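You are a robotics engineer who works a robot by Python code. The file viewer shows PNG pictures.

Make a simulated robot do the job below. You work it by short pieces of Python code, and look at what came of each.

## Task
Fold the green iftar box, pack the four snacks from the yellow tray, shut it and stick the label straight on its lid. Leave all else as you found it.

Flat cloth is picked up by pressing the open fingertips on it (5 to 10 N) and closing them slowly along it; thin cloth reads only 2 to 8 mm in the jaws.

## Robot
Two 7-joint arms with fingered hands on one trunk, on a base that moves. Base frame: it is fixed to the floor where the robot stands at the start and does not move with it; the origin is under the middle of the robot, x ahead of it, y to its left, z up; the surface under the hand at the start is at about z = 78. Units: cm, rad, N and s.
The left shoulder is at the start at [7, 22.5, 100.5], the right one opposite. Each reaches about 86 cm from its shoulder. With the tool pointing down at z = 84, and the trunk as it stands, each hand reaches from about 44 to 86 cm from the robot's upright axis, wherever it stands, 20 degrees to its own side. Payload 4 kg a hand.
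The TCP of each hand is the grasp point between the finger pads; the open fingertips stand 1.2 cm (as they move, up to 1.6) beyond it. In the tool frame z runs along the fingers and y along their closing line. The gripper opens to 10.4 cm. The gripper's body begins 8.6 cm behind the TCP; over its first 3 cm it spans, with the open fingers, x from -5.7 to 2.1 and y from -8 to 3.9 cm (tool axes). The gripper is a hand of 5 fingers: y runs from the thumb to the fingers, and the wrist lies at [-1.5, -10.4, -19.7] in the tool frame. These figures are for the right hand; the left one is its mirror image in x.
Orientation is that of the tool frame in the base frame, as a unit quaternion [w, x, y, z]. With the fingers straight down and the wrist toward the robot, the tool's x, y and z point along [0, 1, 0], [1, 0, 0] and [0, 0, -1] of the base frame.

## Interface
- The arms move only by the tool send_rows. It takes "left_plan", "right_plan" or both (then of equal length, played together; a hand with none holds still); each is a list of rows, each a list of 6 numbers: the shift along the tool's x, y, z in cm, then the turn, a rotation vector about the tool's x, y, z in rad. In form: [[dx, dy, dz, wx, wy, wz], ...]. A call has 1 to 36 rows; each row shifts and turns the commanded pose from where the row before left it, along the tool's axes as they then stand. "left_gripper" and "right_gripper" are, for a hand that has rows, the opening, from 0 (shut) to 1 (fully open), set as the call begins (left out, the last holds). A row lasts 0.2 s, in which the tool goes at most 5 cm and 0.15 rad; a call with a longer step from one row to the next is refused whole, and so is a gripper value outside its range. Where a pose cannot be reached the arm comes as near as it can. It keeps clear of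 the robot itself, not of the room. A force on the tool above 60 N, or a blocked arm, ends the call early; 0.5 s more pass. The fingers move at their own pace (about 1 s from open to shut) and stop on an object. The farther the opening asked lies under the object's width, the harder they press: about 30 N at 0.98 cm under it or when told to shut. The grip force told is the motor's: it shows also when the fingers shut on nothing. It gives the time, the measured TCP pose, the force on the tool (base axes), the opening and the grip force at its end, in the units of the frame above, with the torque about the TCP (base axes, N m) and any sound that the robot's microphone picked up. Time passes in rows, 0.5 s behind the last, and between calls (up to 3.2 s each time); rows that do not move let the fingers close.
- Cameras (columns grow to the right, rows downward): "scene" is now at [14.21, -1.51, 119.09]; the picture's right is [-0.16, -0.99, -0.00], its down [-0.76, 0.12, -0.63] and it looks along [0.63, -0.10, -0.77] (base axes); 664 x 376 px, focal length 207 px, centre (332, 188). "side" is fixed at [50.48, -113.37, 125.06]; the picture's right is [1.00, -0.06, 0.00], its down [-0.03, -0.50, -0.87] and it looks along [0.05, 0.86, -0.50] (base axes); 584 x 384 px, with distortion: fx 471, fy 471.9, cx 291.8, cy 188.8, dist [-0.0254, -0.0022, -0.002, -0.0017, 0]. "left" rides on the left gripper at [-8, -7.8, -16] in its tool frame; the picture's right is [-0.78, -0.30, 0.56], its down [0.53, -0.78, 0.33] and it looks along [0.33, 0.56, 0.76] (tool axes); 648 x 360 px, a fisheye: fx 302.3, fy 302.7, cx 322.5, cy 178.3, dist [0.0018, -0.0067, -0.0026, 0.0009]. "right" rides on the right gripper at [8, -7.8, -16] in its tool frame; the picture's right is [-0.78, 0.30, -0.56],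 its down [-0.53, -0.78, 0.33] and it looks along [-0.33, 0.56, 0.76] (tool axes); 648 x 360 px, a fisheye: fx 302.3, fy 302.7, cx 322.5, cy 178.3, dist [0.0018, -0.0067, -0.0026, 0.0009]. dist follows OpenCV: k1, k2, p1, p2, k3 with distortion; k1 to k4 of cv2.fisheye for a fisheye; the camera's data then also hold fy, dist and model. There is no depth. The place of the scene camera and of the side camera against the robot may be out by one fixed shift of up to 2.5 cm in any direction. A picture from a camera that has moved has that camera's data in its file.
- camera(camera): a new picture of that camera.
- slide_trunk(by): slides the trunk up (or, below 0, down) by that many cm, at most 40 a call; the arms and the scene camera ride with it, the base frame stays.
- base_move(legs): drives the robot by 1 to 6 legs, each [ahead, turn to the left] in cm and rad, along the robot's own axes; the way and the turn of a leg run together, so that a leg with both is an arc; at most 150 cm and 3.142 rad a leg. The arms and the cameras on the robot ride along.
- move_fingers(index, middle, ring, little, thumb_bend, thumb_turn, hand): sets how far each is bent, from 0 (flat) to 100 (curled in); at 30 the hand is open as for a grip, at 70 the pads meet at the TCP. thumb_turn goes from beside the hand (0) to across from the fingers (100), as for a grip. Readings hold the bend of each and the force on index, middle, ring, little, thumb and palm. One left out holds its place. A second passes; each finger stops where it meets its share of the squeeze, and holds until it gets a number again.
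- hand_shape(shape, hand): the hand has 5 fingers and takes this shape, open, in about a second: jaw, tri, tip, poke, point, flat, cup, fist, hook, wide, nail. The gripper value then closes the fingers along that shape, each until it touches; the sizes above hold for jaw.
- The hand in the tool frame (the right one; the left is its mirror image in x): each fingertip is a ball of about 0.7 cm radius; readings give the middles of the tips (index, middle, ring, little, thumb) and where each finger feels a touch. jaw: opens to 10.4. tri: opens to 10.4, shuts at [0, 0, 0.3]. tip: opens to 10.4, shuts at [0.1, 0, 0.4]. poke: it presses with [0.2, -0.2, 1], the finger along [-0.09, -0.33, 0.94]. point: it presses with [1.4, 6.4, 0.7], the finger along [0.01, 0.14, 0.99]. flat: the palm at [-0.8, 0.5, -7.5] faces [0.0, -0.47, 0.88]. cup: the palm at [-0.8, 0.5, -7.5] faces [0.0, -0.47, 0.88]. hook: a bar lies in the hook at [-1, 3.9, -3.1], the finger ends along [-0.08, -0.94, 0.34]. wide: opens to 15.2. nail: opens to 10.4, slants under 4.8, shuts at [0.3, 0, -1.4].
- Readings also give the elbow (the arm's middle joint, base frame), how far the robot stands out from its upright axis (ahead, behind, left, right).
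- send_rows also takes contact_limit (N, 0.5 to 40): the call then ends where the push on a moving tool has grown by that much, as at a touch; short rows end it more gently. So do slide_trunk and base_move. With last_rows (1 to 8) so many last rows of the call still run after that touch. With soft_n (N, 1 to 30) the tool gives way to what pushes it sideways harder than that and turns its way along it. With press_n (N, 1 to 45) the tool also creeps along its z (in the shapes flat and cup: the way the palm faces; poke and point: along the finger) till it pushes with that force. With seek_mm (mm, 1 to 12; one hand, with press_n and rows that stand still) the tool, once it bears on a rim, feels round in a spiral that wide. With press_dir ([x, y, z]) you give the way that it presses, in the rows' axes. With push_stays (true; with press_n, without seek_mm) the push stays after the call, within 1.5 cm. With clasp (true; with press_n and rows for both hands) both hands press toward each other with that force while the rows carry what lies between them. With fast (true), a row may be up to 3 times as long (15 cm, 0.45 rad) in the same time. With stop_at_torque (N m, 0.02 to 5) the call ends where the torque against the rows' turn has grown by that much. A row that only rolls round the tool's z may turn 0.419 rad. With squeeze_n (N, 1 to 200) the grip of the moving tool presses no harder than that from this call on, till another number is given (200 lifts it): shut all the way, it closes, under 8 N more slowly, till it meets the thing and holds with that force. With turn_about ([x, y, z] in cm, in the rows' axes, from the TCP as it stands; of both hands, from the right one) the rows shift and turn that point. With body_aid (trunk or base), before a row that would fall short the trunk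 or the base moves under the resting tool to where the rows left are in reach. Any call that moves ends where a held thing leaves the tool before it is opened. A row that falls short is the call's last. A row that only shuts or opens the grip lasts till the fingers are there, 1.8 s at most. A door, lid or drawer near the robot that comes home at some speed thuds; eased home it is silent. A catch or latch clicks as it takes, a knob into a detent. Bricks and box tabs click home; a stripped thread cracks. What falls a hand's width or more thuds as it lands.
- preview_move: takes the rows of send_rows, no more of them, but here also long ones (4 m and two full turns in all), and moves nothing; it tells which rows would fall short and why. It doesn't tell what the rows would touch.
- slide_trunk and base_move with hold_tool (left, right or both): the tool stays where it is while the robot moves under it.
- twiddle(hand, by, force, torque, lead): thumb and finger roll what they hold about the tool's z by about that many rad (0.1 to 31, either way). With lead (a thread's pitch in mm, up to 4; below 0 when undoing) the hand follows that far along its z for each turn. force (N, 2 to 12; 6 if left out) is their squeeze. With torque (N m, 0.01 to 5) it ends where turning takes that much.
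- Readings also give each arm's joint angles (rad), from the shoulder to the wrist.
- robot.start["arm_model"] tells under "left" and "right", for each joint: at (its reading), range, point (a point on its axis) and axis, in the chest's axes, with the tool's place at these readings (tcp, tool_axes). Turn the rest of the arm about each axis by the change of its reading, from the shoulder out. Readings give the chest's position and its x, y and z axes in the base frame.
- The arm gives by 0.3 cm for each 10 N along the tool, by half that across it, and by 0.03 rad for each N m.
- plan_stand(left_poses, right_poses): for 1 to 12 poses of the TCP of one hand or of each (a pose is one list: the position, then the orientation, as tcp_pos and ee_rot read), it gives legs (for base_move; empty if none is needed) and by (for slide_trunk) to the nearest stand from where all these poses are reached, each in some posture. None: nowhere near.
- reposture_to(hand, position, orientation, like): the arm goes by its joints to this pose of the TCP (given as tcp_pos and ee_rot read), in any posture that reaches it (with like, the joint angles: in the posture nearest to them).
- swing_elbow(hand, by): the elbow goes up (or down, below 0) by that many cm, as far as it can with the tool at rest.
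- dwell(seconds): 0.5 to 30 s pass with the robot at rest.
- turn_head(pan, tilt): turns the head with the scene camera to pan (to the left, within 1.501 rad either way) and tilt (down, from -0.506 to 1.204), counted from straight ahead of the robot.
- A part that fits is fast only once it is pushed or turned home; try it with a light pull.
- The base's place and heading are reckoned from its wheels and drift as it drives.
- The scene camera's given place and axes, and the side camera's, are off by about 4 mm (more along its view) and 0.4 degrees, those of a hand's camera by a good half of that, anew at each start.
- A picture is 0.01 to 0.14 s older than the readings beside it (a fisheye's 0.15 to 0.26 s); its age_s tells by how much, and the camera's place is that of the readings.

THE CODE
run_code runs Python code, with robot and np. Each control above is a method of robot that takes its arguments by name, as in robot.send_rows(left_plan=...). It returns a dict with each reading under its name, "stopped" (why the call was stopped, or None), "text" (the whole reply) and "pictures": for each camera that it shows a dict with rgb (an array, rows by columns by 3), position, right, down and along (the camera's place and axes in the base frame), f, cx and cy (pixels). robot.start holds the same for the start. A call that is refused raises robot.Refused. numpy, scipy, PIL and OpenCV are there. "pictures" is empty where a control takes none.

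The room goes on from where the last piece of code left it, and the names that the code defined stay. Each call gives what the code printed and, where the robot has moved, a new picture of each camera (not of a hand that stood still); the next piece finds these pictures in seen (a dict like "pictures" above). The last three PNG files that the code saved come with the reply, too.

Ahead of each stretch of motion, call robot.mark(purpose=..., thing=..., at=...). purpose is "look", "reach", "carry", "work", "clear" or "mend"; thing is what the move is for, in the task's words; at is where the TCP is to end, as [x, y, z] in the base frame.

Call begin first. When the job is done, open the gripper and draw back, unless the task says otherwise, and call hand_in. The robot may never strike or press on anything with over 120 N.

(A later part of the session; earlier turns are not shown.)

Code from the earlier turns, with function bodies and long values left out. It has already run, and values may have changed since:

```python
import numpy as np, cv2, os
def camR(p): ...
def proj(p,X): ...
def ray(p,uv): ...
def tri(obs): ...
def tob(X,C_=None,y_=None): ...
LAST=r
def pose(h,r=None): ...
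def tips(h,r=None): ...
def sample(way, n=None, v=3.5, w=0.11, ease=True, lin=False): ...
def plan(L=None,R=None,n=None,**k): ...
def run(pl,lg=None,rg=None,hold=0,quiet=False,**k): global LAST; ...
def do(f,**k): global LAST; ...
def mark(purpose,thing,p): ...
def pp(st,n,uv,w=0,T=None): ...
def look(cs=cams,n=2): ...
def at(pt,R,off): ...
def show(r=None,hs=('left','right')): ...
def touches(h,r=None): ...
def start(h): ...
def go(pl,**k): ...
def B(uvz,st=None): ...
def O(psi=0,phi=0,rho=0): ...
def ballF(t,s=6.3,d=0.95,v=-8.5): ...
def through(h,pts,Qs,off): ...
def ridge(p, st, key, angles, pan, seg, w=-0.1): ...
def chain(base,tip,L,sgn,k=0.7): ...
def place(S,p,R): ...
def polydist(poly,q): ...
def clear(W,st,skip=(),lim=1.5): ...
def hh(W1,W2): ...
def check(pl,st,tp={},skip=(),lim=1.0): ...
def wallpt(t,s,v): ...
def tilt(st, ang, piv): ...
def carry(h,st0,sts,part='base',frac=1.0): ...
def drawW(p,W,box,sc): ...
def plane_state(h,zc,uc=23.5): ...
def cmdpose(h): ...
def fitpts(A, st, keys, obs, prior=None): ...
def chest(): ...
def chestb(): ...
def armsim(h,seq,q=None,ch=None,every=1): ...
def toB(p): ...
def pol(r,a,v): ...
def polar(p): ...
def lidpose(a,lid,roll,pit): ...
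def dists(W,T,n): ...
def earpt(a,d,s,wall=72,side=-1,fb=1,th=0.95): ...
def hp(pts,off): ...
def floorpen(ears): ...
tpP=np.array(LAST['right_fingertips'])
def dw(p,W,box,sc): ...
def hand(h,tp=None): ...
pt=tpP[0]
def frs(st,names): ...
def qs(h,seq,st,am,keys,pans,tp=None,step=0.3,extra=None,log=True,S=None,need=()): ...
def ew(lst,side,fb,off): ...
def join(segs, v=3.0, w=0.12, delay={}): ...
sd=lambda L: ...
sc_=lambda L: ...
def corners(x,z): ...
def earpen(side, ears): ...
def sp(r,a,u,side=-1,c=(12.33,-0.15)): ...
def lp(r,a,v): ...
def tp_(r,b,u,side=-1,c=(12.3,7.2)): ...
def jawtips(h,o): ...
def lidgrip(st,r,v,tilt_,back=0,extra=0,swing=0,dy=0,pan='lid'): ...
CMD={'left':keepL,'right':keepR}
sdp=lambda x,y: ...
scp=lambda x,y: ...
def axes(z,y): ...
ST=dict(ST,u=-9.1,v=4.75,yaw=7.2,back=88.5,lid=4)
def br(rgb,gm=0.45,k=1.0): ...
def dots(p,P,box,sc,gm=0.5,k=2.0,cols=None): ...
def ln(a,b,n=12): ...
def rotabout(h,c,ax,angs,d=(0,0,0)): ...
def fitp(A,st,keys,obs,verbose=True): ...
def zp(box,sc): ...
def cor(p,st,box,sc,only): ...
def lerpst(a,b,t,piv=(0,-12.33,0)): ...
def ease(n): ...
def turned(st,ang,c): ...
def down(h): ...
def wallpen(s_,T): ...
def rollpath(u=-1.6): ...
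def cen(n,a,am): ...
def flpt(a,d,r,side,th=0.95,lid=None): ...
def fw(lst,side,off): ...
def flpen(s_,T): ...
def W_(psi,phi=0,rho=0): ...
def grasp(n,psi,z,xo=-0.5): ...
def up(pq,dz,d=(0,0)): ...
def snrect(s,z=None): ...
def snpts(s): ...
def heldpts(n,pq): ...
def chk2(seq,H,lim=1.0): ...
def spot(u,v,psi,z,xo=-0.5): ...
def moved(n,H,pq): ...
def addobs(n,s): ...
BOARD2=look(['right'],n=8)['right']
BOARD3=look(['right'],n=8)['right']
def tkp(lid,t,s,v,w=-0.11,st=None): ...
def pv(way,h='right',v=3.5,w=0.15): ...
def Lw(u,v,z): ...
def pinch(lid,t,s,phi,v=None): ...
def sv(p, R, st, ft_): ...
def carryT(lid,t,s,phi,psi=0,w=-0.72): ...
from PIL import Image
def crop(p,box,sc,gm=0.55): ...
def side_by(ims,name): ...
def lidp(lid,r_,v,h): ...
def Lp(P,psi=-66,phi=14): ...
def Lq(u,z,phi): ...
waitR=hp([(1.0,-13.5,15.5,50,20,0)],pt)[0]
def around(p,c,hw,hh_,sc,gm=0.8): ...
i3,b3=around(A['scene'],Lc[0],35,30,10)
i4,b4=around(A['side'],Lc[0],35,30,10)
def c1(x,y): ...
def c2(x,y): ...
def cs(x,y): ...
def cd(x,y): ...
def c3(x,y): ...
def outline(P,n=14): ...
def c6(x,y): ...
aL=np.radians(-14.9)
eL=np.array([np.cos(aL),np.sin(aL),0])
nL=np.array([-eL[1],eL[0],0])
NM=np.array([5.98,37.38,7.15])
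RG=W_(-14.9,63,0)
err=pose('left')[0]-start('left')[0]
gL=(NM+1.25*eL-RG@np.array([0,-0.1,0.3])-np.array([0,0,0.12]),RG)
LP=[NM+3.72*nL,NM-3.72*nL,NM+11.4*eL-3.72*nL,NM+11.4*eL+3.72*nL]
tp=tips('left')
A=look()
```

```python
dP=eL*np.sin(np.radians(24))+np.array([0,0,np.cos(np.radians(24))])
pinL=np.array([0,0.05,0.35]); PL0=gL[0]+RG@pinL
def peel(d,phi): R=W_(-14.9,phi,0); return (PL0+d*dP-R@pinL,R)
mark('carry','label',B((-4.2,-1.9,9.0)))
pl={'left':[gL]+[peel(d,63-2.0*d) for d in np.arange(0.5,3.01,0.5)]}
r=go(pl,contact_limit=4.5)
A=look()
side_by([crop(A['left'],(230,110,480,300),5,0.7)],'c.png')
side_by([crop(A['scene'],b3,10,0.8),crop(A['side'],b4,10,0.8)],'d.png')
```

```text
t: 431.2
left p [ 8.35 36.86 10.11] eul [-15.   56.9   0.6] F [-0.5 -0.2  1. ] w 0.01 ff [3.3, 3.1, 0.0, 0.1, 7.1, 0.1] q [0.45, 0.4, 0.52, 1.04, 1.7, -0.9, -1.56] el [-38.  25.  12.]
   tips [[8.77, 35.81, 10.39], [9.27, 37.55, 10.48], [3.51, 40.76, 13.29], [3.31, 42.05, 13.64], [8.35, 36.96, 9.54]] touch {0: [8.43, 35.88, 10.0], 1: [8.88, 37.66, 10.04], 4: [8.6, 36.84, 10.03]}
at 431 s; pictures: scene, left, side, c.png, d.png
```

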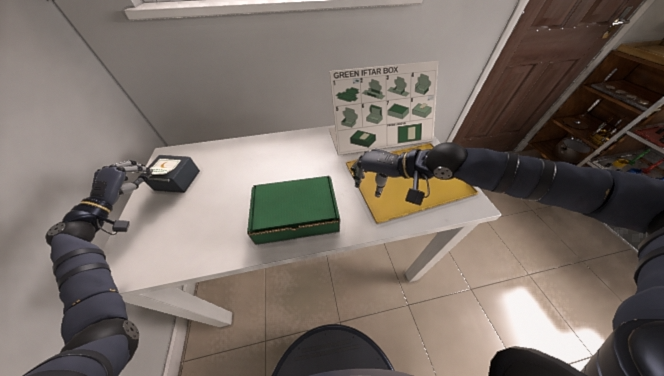

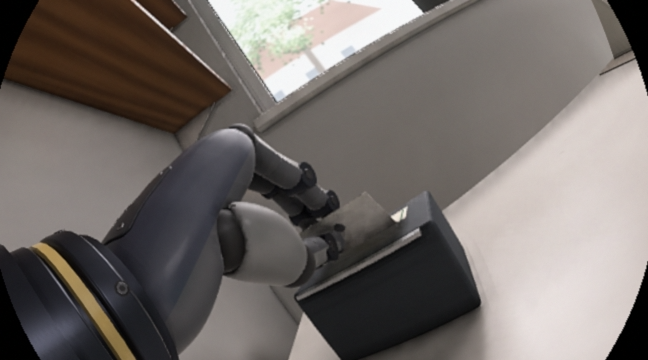

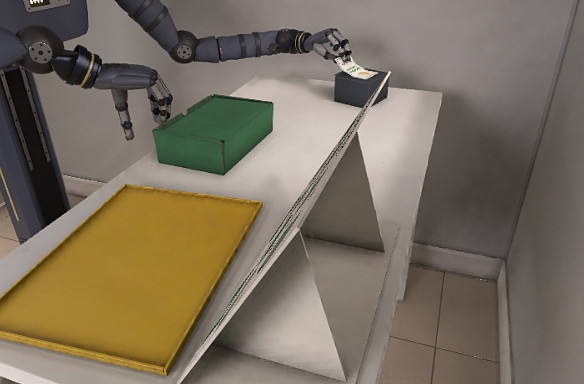

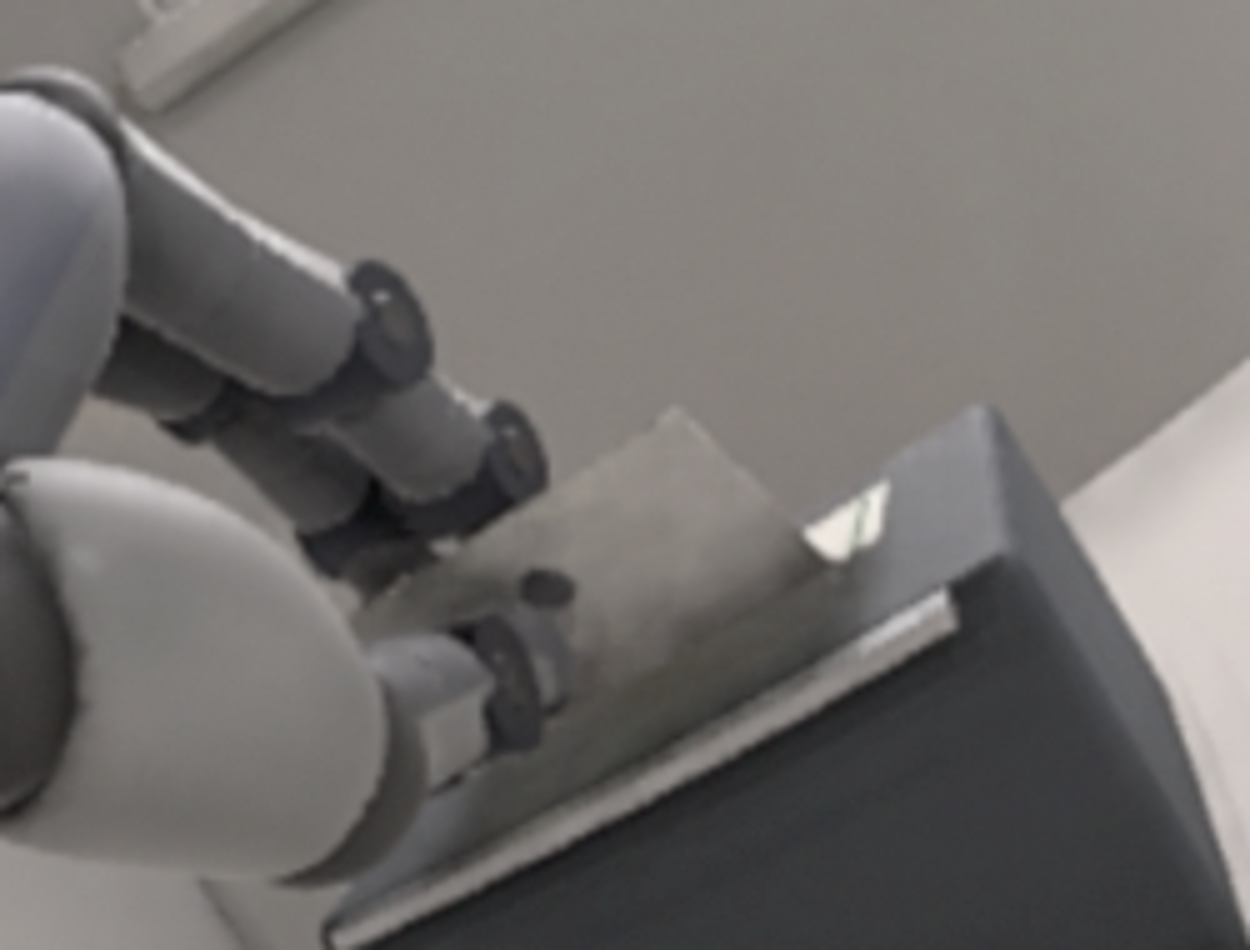

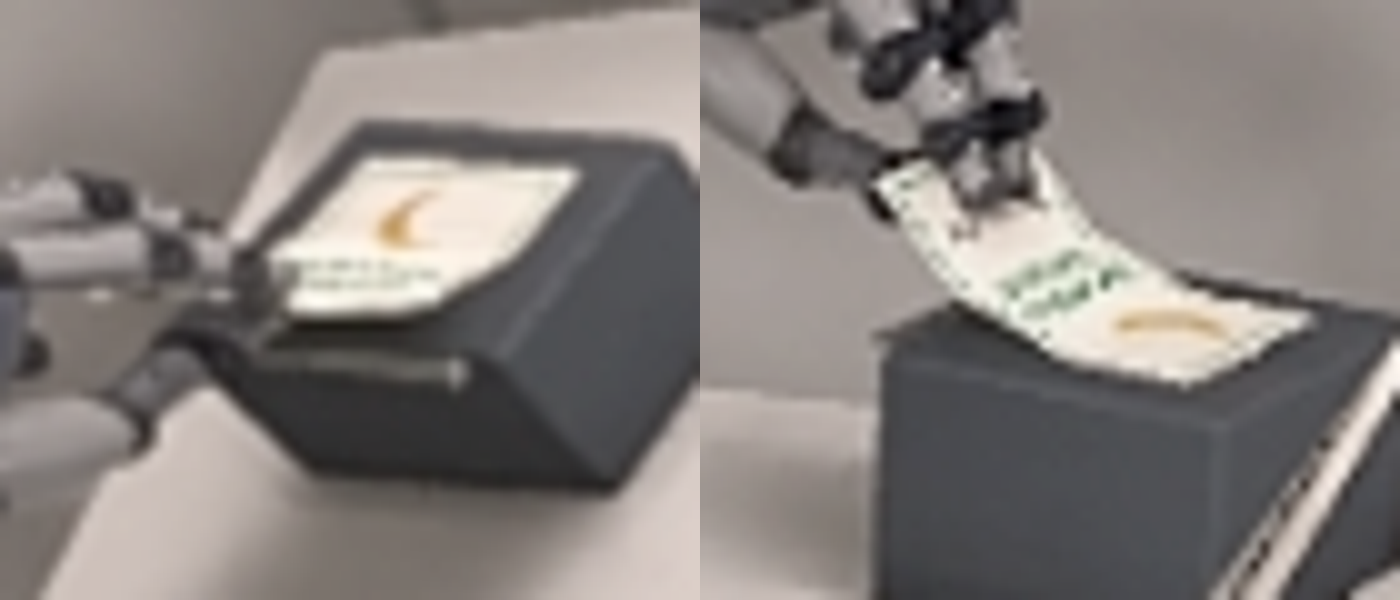

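```python
p,R=start('left')
wl=[(p+np.array([0.0,0,3.5]),W_(-14.9,60,0)),(np.array([5.5,34.5,17.5]),W_(-13,64,0)),(np.array([0,24,18.5]),W_(-9,66,0))]
r=go(plan(L=wl,v=2.6))
A=look()
side_by([crop(A['left'],(230,110,520,330),4,0.7)],'c.png')
i3,b3_=around(A['scene'],pose('left')[0]+[4,0,-2],45,38,8); i4,b4_=around(A['side'],pose('left')[0]+[4,0,-2],45,38,8)
side_by([i3,i4],'d.png')
```

```text
t: 433.7
left p [ 0.07 23.99 18.65] eul [-9.1 65.8  0.5] F [ 0.6 -1.  -0.5] w 0.09 ff [2.8, 2.8, 0.1, 0.1, 5.7, 0.0] q [0.03, 0.23, 0.37, 1.87, 1.48, -0.47, -1.12] el [-50.  20.   7.]
   tips [[0.56, 23.11, 19.11], [0.71, 24.85, 18.98], [-5.52, 27.4, 20.91], [-5.93, 28.72, 21.18], [-0.01, 24.04, 18.01]] touch {0: [0.19, 23.11, 18.48], 1: [0.54, 24.87, 18.53], 4: [0.32, 23.97, 18.56]}
(128, 124, 218, 200) [-45.  -12.7  56.1]
(270, 7, 360, 83) [ 44.7 -92.8  45.9]
at 434 s; pictures: scene, left, side, c.png, d.png
```

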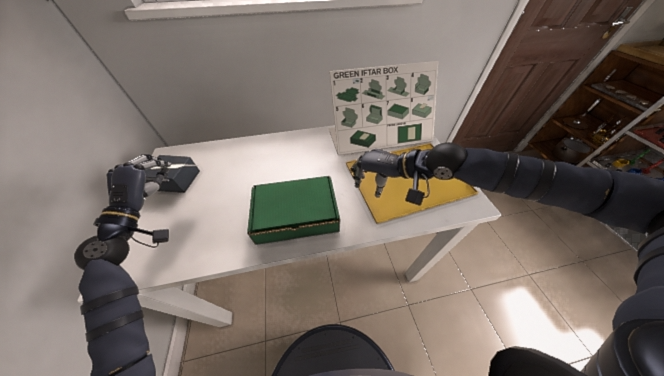

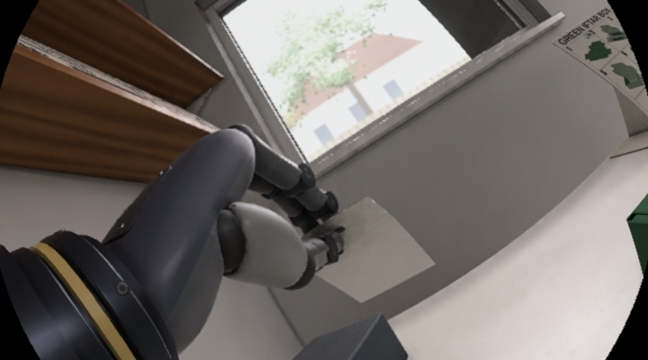

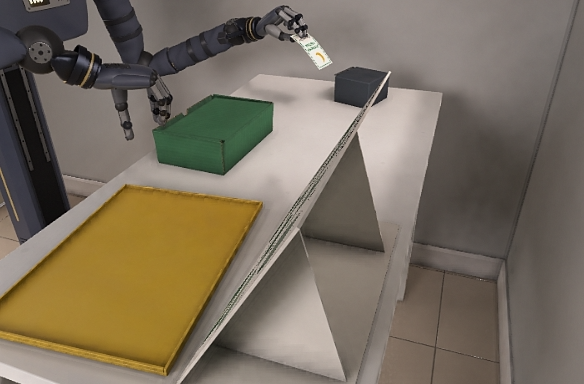

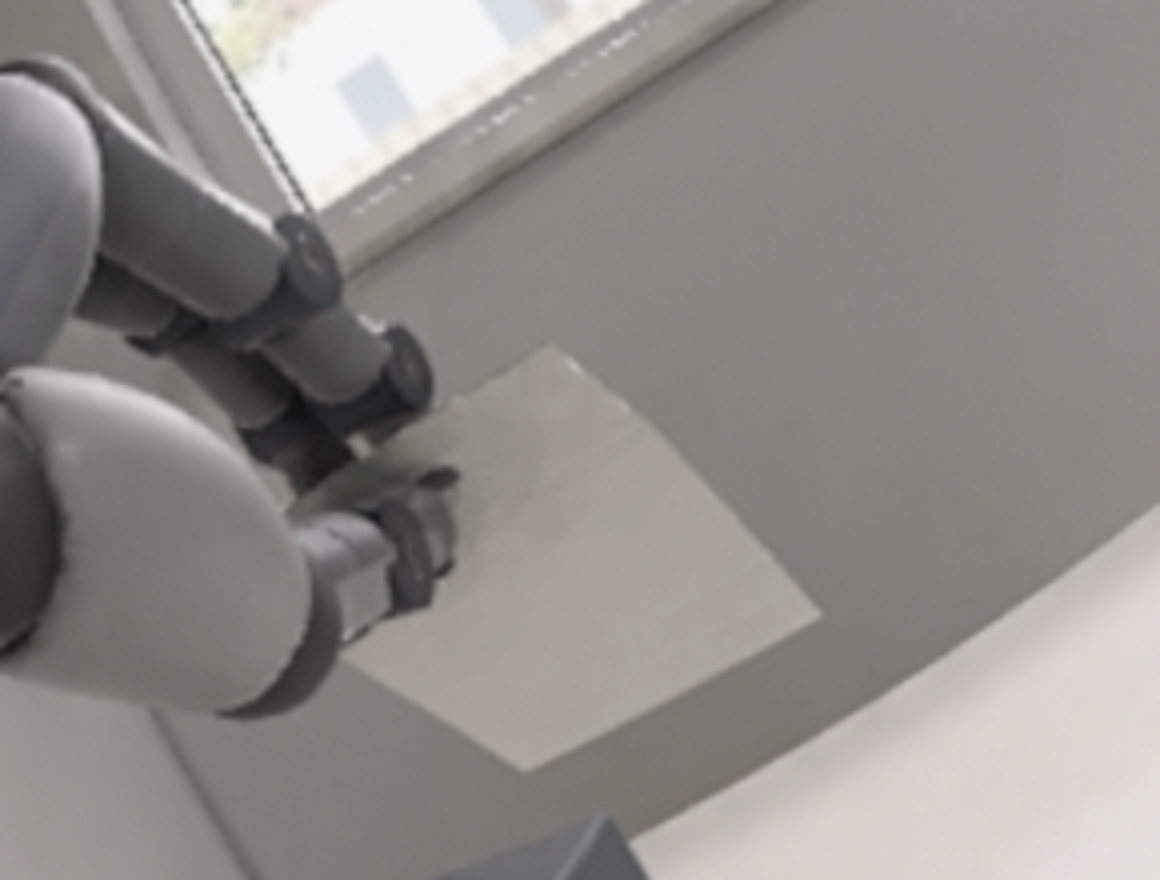

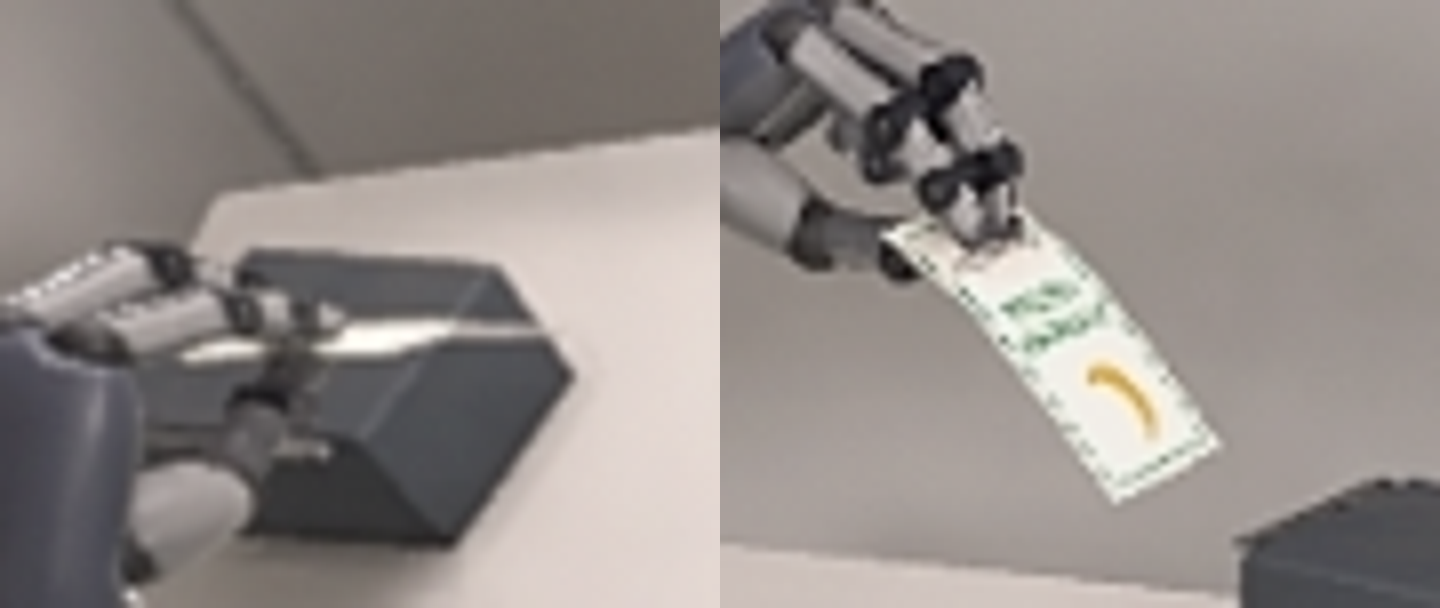

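```python
def cl4(x,y): return (A['left'],(230+x/4-0.5,110+y/4-0.5))
def cd8(x,y): return (A['side'],(b4_[0]+(x-720)/8-0.5,b4_[1]+y/8-0.5))
p,R=pose('left'); H={}
for k,o in {'NR':[cl4(555,345),cd8(882,233)],'FR':[cl4(822,612),cd8(1117,503)],'FL':[cl4(527,772),cd8(1222,443)],'kinkR':[cl4(645,420),cd8(952,290)]}.items():
    X,e=tri(o); H[k]=tob(X); print(k,H[k].round(2),e,'tool',(R.T@(H[k]-p)).round(2))
d=H['FL']-H['FR']; print(np.linalg.norm(d),np.degrees(np.arctan2(-d[0],d[1])),np.degrees(np.arcsin(d[2]/np.linalg.norm(d))))
d=H['FR']-H['NR']; print(np.linalg.norm(d),np.degrees(np.arctan2(d[1],d[0])),np.degrees(np.arcsin(d[2]/np.linalg.norm(d))))
for nm,Pb in (('c',BOARD2),('d',BOARD3)):
    Image.fromarray(br(Pb['rgb'],0.8)).resize((1296,720),Image.BICUBIC).save(nm+'.png')
```

```text
NR [-1.66 20.32 19.33] [0.1, 0.1] tool [-3.89  0.19 -1.32]
FR [ 6.79 19.11 12.05] [0.03, 0.03] tool [-3.81 -2.95  9.45]
FL [ 7.83 26.63 12.05] [0.07, 0.07] tool [ 3.78 -3.08  9.33]
kinkR [ 0.84 19.95 17.79] [0.16, 0.16] tool [-3.88 -0.18  1.62]
7.589774205480505 -7.923893487412263 -0.039205898710491544
11.217119172089797 -8.146806368591202 -40.46371152772408
at 434 s; pictures: c.png, d.png
```

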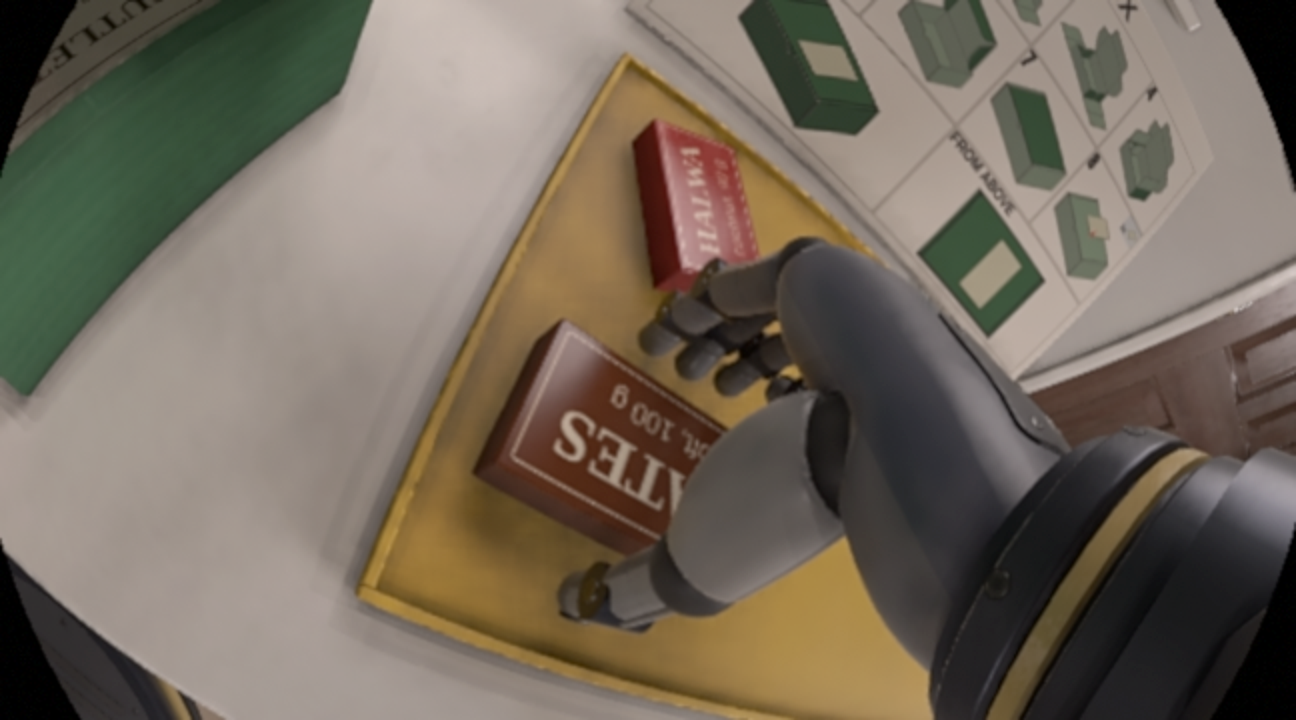

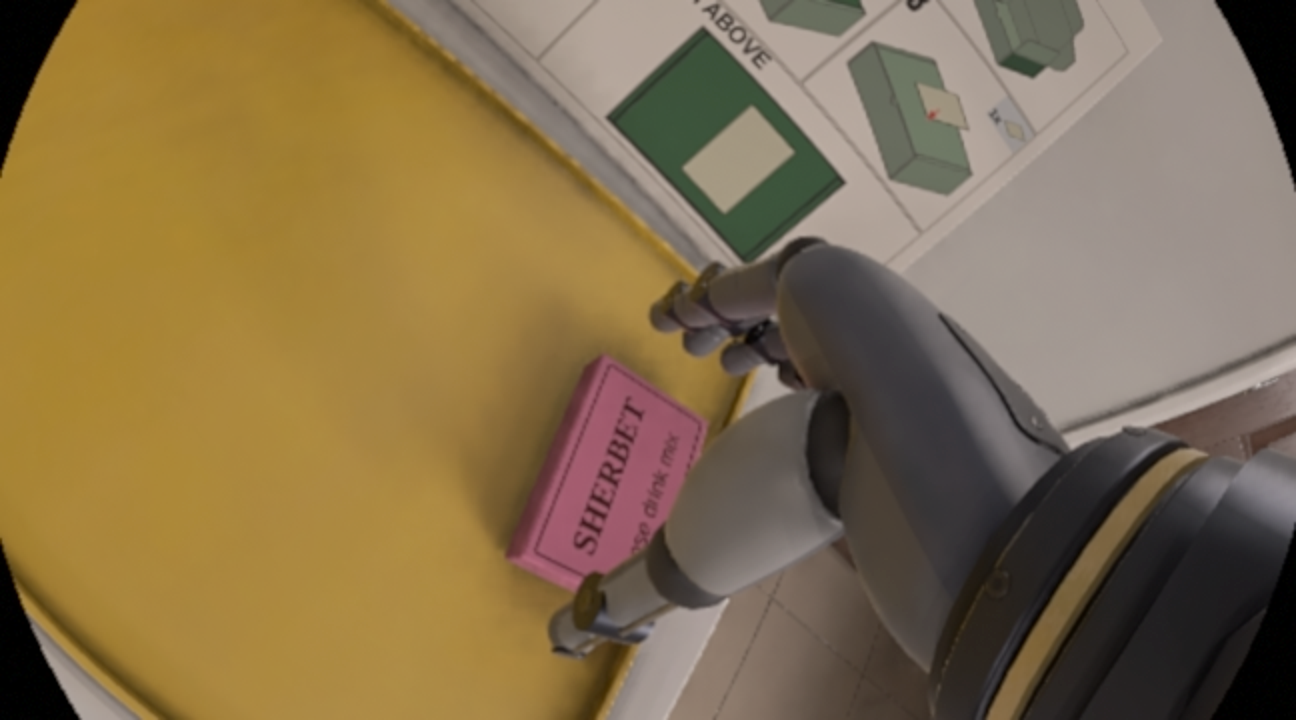

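```python
def nrm(Pb,uv):
    d=camR(Pb)@ray(Pb,(uv[0]/2-0.5,uv[1]/2-0.5)); return d[:2]/d[2]
src=np.array([nrm(BOARD3,x) for x in [(703,27),(607,119),(747,261),(846,183)]],np.float32)
dst=np.array([(8.17,12.45),(-8.17,12.45),(-8.17,-12.45),(8.17,-12.45)],np.float32)
Hm=cv2.getPerspectiveTransform(src,dst)
lab=cv2.perspectiveTransform(np.array([[nrm(BOARD3,x) for x in [(752,105),(682,168),(725,214),(796,152)]]],np.float32),Hm)[0]
print(lab.round(2),lab.mean(0))
Hi=np.linalg.inv(Hm); sc=30
uu,vv=np.meshgrid(np.arange(-16*sc,16*sc),np.arange(-12*sc,12*sc)); G=np.stack([-vv/sc,-uu/sc,np.ones_like(uu)],-1).reshape(-1,3)@Hi.T
D=np.c_[G[:,:2]/G[:,2:],np.ones(len(G))]@camR(BOARD3); px=proj(BOARD3,np.array(BOARD3['position'])+D).reshape(24*sc,32*sc,2).astype(np.float32)
Image.fromarray(cv2.remap(br(BOARD3['rgb'],0.7),px[...,0],px[...,1],cv2.INTER_CUBIC)).save('c.png')
side_by([crop(BOARD3,(400,0,540,110),8,0.7)],'d.png')
```

```text
[[ 5.84  1.94]
 [-5.87  1.82]
 [-6.01 -5.96]
 [ 5.95 -5.66]] [-0.02218306 -1.9664308 ]
at 434 s; pictures: c.png, d.png
```

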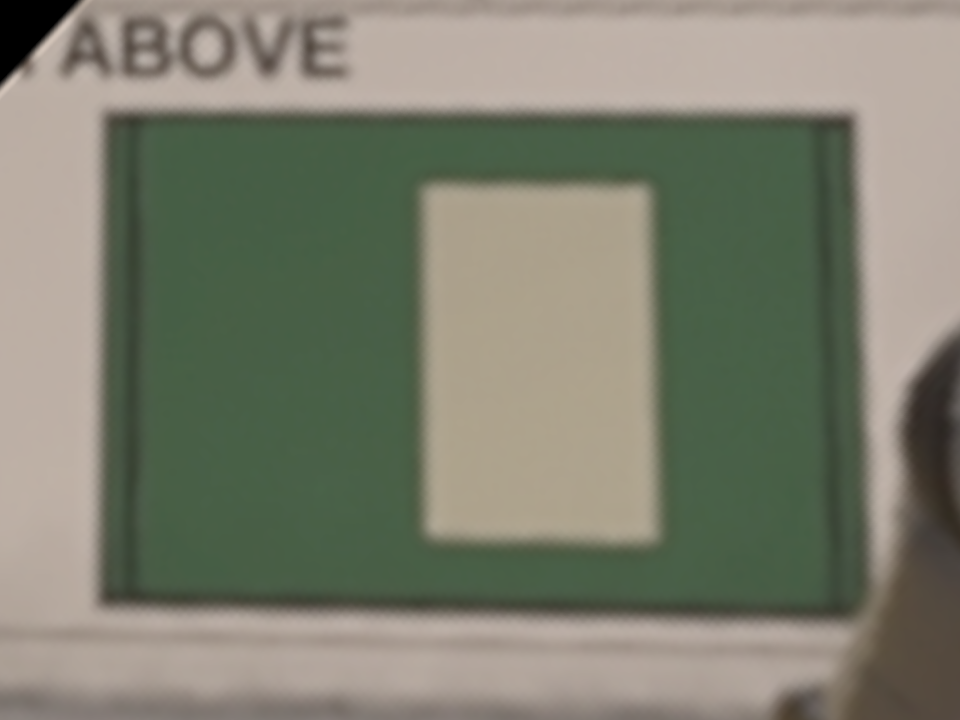

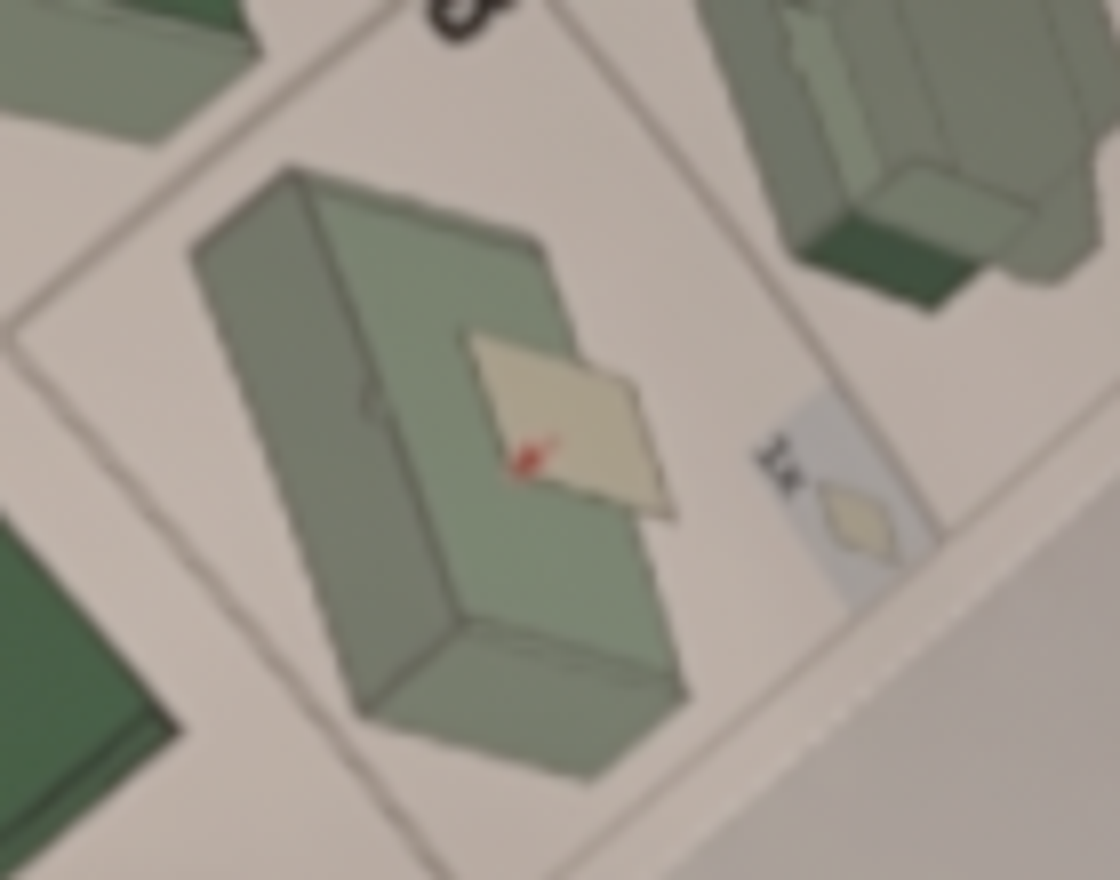

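```python
def lidline(st,n=16): 
    c=[(15.27,11.38),(30.74,11.38),(30.74,-11.38),(15.27,-11.38)]
    return outline([pp(st,'lid',q,w=-0.22)[0] for q in c],n)
def boxcorners(st):
    out=[]
    for n,q,w in [('outR',(7.96,-12.33),-0.22),('outR',(-7.96,-12.33),-0.22),('outR',(7.96,-19.7),-0.22),('outR',(-7.96,-19.7),-0.22),('outL',(7.96,19.7),-0.22),('outL',(-7.96,19.7),-0.22),('outL',(-7.96,12.33),-0.22),('front',(-15.24,12.08),-0.22),('front',(-15.24,-12.08),-0.22)]:
        out.append(pp(st,n,q,w=w)[0])
    return out
Image.fromarray(dots(A['right'],[lidline(ST),boxcorners(ST)],(110,10,340,250),4.5,gm=0.6,k=1.3)).save('c.png')
Image.fromarray(dots(A['scene'],[lidline(ST),boxcorners(ST)],(235,165,355,255),10,gm=0.6,k=1.3)).save('d.png')
```

```text
at 434 s; pictures: c.png, d.png
```

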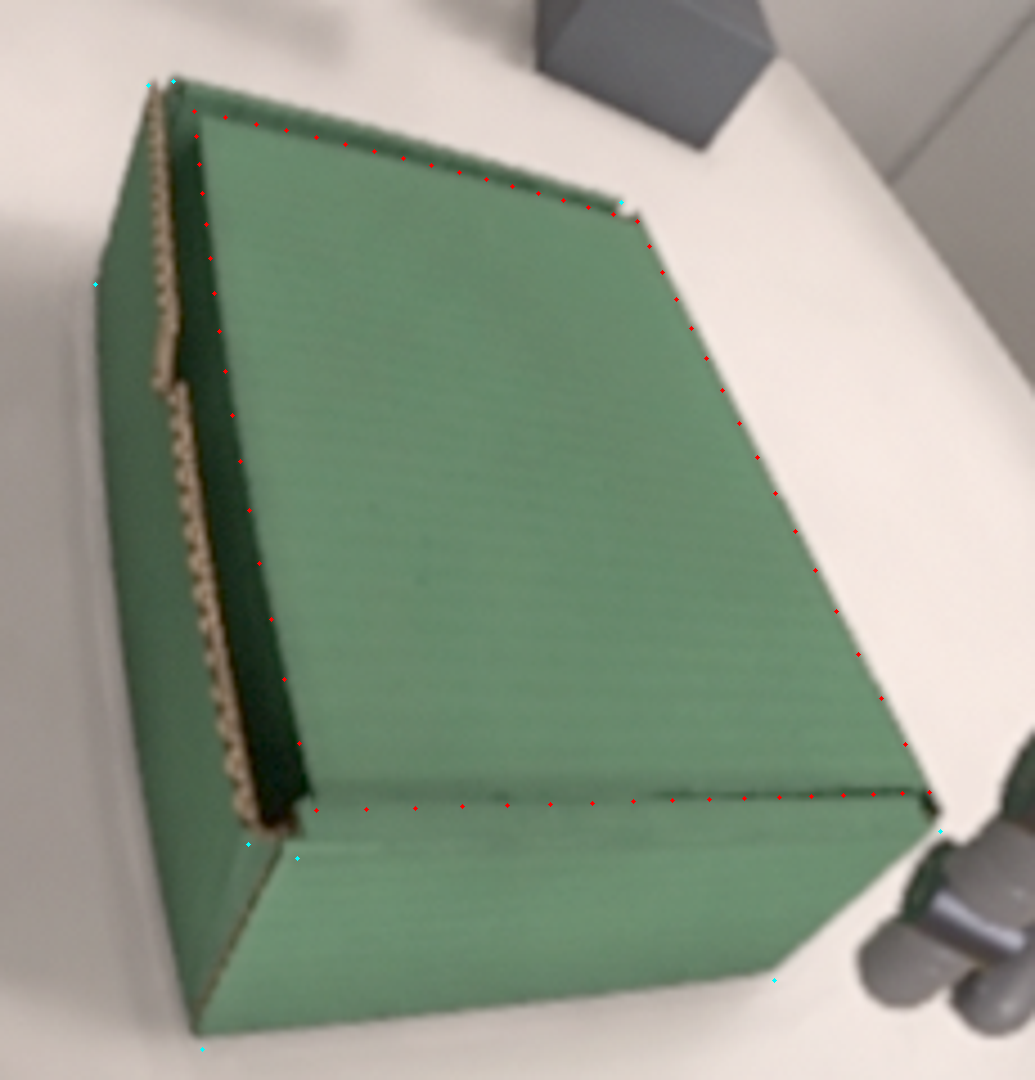

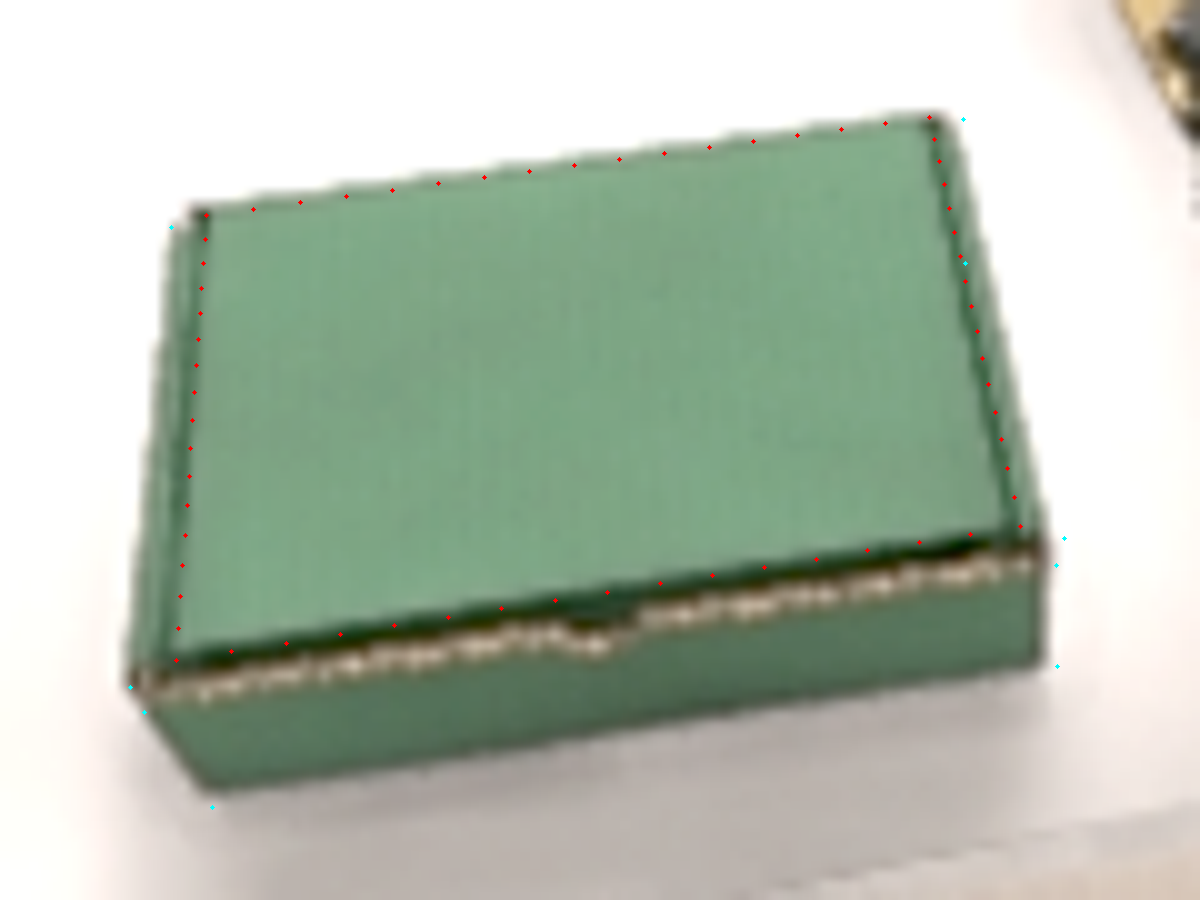

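```python
ST.update(v=-7.12,u=-8.1,yaw=0.65)
VLb=-1.95; UF=5.9; ZL=7.2
pinL=np.array([-0.05,0.0,0.35]); tpTL=np.array(LAST['left_fingertips'],float)
def lay(dx,h,phi=66,dpsi=-1.1,dv=0): 
    R=O(dpsi,phi,0); return (at(B((UF-dx,VLb+dv,ZL+h)),R,pinL),R)
hovL=lay(7.05,7.8)
wl=[(np.array([-5,8,17.5]),W_(-4,66,0)),hovL]
pl=plan(L=wl,v=3.0)
arc=[lay(7.05,6.45),lay(8.25,5.0,65),lay(8.85,3.9,64),lay(9.15,2.8,62),lay(9.4,1.55,60)]
def Rp(u,v,z,psi=68,phi=14): R=O(psi,phi,0); return (at(B((u,v,z)),R,pt),R)
SL=hand('left',tpTL); SR=hand('right',tpP)
for a in [hovL]+arc: print(toB(a[0]).round(1),clear(place(SL,*a),ST,(),1.5),hh(place(SL,*a),place(SR,*waitR)),hh(place(SL,*a),place(SR,*Rp(4.4,VLb,7.9))))
print(clear(place(SR,*Rp(4.4,VLb,7.8)),ST,(),2.0), clear(place(SR,*Rp(-4.2,VLb,7.4)),ST,(),2.0))
q=armsim('left',sample([start('left')]+wl+arc),every=3)
q=armsim('right',sample([start('right'),Rp(4.4,VLb,10),Rp(4.4,VLb,7.9),Rp(-4.2,VLb,7.9)]),every=2)
t=pv([start('left')]+wl+arc,h='left'); t=pv([start('right'),Rp(4.4,VLb,10),Rp(4.4,VLb,7.9),Rp(-4.2,VLb,7.9)])
```

```text
[-1.5 -1.9 15.1] {} (9.7, 'index', 'index') (3.8, 'index', 'index')
[-1.5 -1.9 13.8] {} (9.8, 'index', 'index') (3.6, 'index', 'index')
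[-2.7 -1.9 12.3] {} (10.3, 'index', 'index') (4.4, 'index', 'index')
[-3.3 -1.9 11.3] {} (10.7, 'index', 'index') (4.5, 'index', 'thumb')
[-3.6 -1.9 10.2] {} (11.1, 'index', 'index') (4.4, 'index', 'thumb')
[-3.8 -1.9  8.9] {'front': (0.7, 'thumb'), 'lid': (0.4, 'thumb'), 'tuck': (0.6, 'thumb')} (11.6, 'index', 'index') (4.5, 'index', 'thumb')
{'lid': (-0.1, 'index'), 'topR': (1.8, 'thumb'), 'inR': (1.8, 'thumb'), 'flR': (1.9, 'thumb')} {'front': (0.8, 'thumb'), 'lid': (-0.4, 'index'), 'tuck': (0.3, 'thumb'), 'eFR': (2.0, 'thumb'), 'outR': (1.9, 'thumb'), 'topR': (1.5, 'thumb'), 'inR': (1.5, 'thumb')}
0 [0.03, 0.23, 0.38, 1.86, 1.49, -0.47, -1.13] err 0.0 sw 41.4 el [-50.  20.   7.] wr [-22.  29.  17.]
3 [-0.05, 0.05, 0.28, 2.03, 1.2, -0.4, -1.0] err 0.0 sw 37.2 el [-52.  14.   6.] wr [-24.  21.  17.]
6 [-0.18, -0.23, 0.11, 2.15, 0.94, -0.32, -1.07] err 0.0 sw 34.0 el [-56.   4.   7.] wr [-27.  11.  16.]
9 [-0.36, -0.39, -0.27, 2.1, 0.8, -0.02, -1.26] err 0.0 sw 35.3 el [-61.  -1.  10.] wr [-31.  -3.  15.]
12 [-0.38, -0.32, -0.41, 1.97, 0.78, 0.23, -1.25] err 0.0 sw 38.7 el [-62.   1.   9.] wr [-32.  -7.  12.]
14 [-0.45, -0.33, -0.4, 1.95, 0.78, 0.23, -1.25] err 0.0 sw 39.2 el [-64.   0.  10.] wr [-34.  -7.  10.]
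0 [1.12, 1.18, -1.4, 2.09, 1.23, -0.45, 0.08] err 0.0 sw 35.6 el [-39. -63.  33.] wr [-19. -40.  28.]
2 [1.18, 0.93, -1.42, 1.93, 1.31, -0.54, -0.03] err 0.0 sw 39.9 el [-33. -59.  31.] wr [-14. -34.  28.]
4 [1.19, 0.73, -1.46, 1.7, 1.56, -0.6, -0.37] err 0.0 sw 45.4 el [-28. -54.  29.] wr [ -9. -30.  25.]
6 [1.14, 0.74, -1.48, 1.71, 1.55, -0.56, -0.41] err 0.0 sw 45.1 el [-29. -54.  28.] wr [-10. -30.  23.]
8 [1.11, 0.85, -1.53, 1.97, 1.26, -0.52, -0.11] err 0.0 sw 38.8 el [-32. -57.  28.] wr [-17. -30.  23.]
14 every row is in reach
left fingertips at the last pose, as now bent (base frame): [[34.8, -15.5, 87.5], [35.5, -13.9, 87.5], [30.4, -9.7, 90.1], [30.4, -8.4, 90.4], [34.5, -14.4, 86.6]]
8 every row is in reach
right fingertips at the last pose, as now bent (base frame): [[30.7, -19.0, 84.2], [32.0, -20.0, 84.5], [33.0, -21.4, 84.7], [34.0, -22.4, 86.0], [27.3, -23.9, 83.1]]
at 434 s; pictures: scene, side
```

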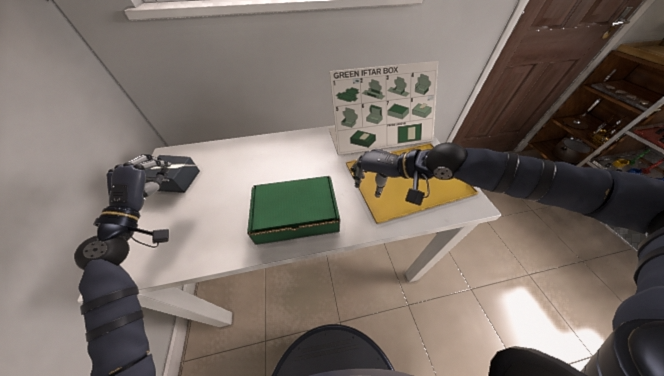

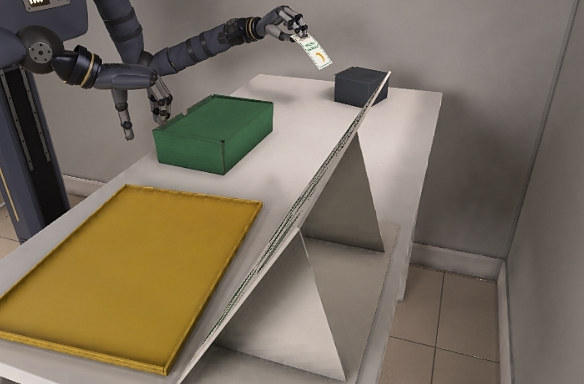

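```python
r=go(pl)
c=dict(CMD); do('hand_shape',shape='point',hand='right'); CMD.update(c)
show()
A=look()
TG=[B((UF,VLb+3.78,ZL+0.02)),B((UF,VLb-3.78,ZL+0.02)),B((UF-11.45,VLb-3.78,ZL-0.2)),B((UF-11.45,VLb+3.78,ZL-0.2))]
Image.fromarray(dots(A['right'],[lidline(ST),outline(TG)],(110,0,340,240),4.5,gm=0.6,k=1.1)).save('c.png')
side_by([crop(A['left'],(230,110,520,330),4,0.7)],'d.png')
side_by([crop(A['scene'],(235,165,355,255),6,0.7),crop(A['side'],(160,50,280,140),6,0.7)],'e.png')
```

```text
t: 437.4
left p [-9.61 -9.13 15.06] eul [-0.4 66.   0.6] F [ 0.1 -0.9  0.2] w 0.02 ff [2.7, 2.8, 0.0, 0.1, 5.4, 0.0] q [0.04, 0.2, -0.88, 2.01, 1.69, 0.89, -1.79] el [-50.  17.   6.]
   tips [[-9.03, -9.88, 15.29], [-9.11, -8.18, 15.4], [-15.65, -6.61, 17.31], [-16.27, -5.37, 17.57], [-9.69, -9.09, 14.42]] touch {0: [-9.34, -9.9, 14.86], 1: [-9.34, -8.26, 14.9], 4: [-9.32, -9.2, 14.95]}
t: 439.1
left p [-9.65 -9.11 15.05] eul [-0.7 66.   0.5] F [ 1.1 -0.   0.6] w 0.02 ff [2.7, 2.8, 0.1, 0.0, 5.4, 0.0] q [0.04, 0.2, -0.88, 2.01, 1.69, 0.89, -1.8] el [-50.  17.   6.]
   tips [[-9.07, -9.87, 15.28], [-9.14, -8.17, 15.38], [-15.68, -6.55, 17.29], [-16.28, -5.31, 17.56], [-9.73, -9.08, 14.41]] touch {0: [-9.32, -9.95, 14.96], 1: [-9.42, -8.2, 14.94], 4: [-9.39, -9.13, 14.88]}
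right p [ -9.72 -26.11  13.19] eul [50.4 19.8  0. ] F [-0.8  0.1  0.3] w 0.0 ff [0.1, 0.1, 0.1, 0.0, 0.0, 0.1] q [1.12, 1.17, -1.4, 2.09, 1.23, -0.46, 0.08] el [-39. -63.  33.]
   tips [[-7.08, -20.6, 15.35], [-10.71, -28.6, 18.04], [-9.68, -29.93, 18.03], [-8.83, -30.83, 18.53], [-9.84, -23.33, 16.77]] touch {}
at 439 s; pictures: scene, right, left, side, c.png, d.png, e.png
```

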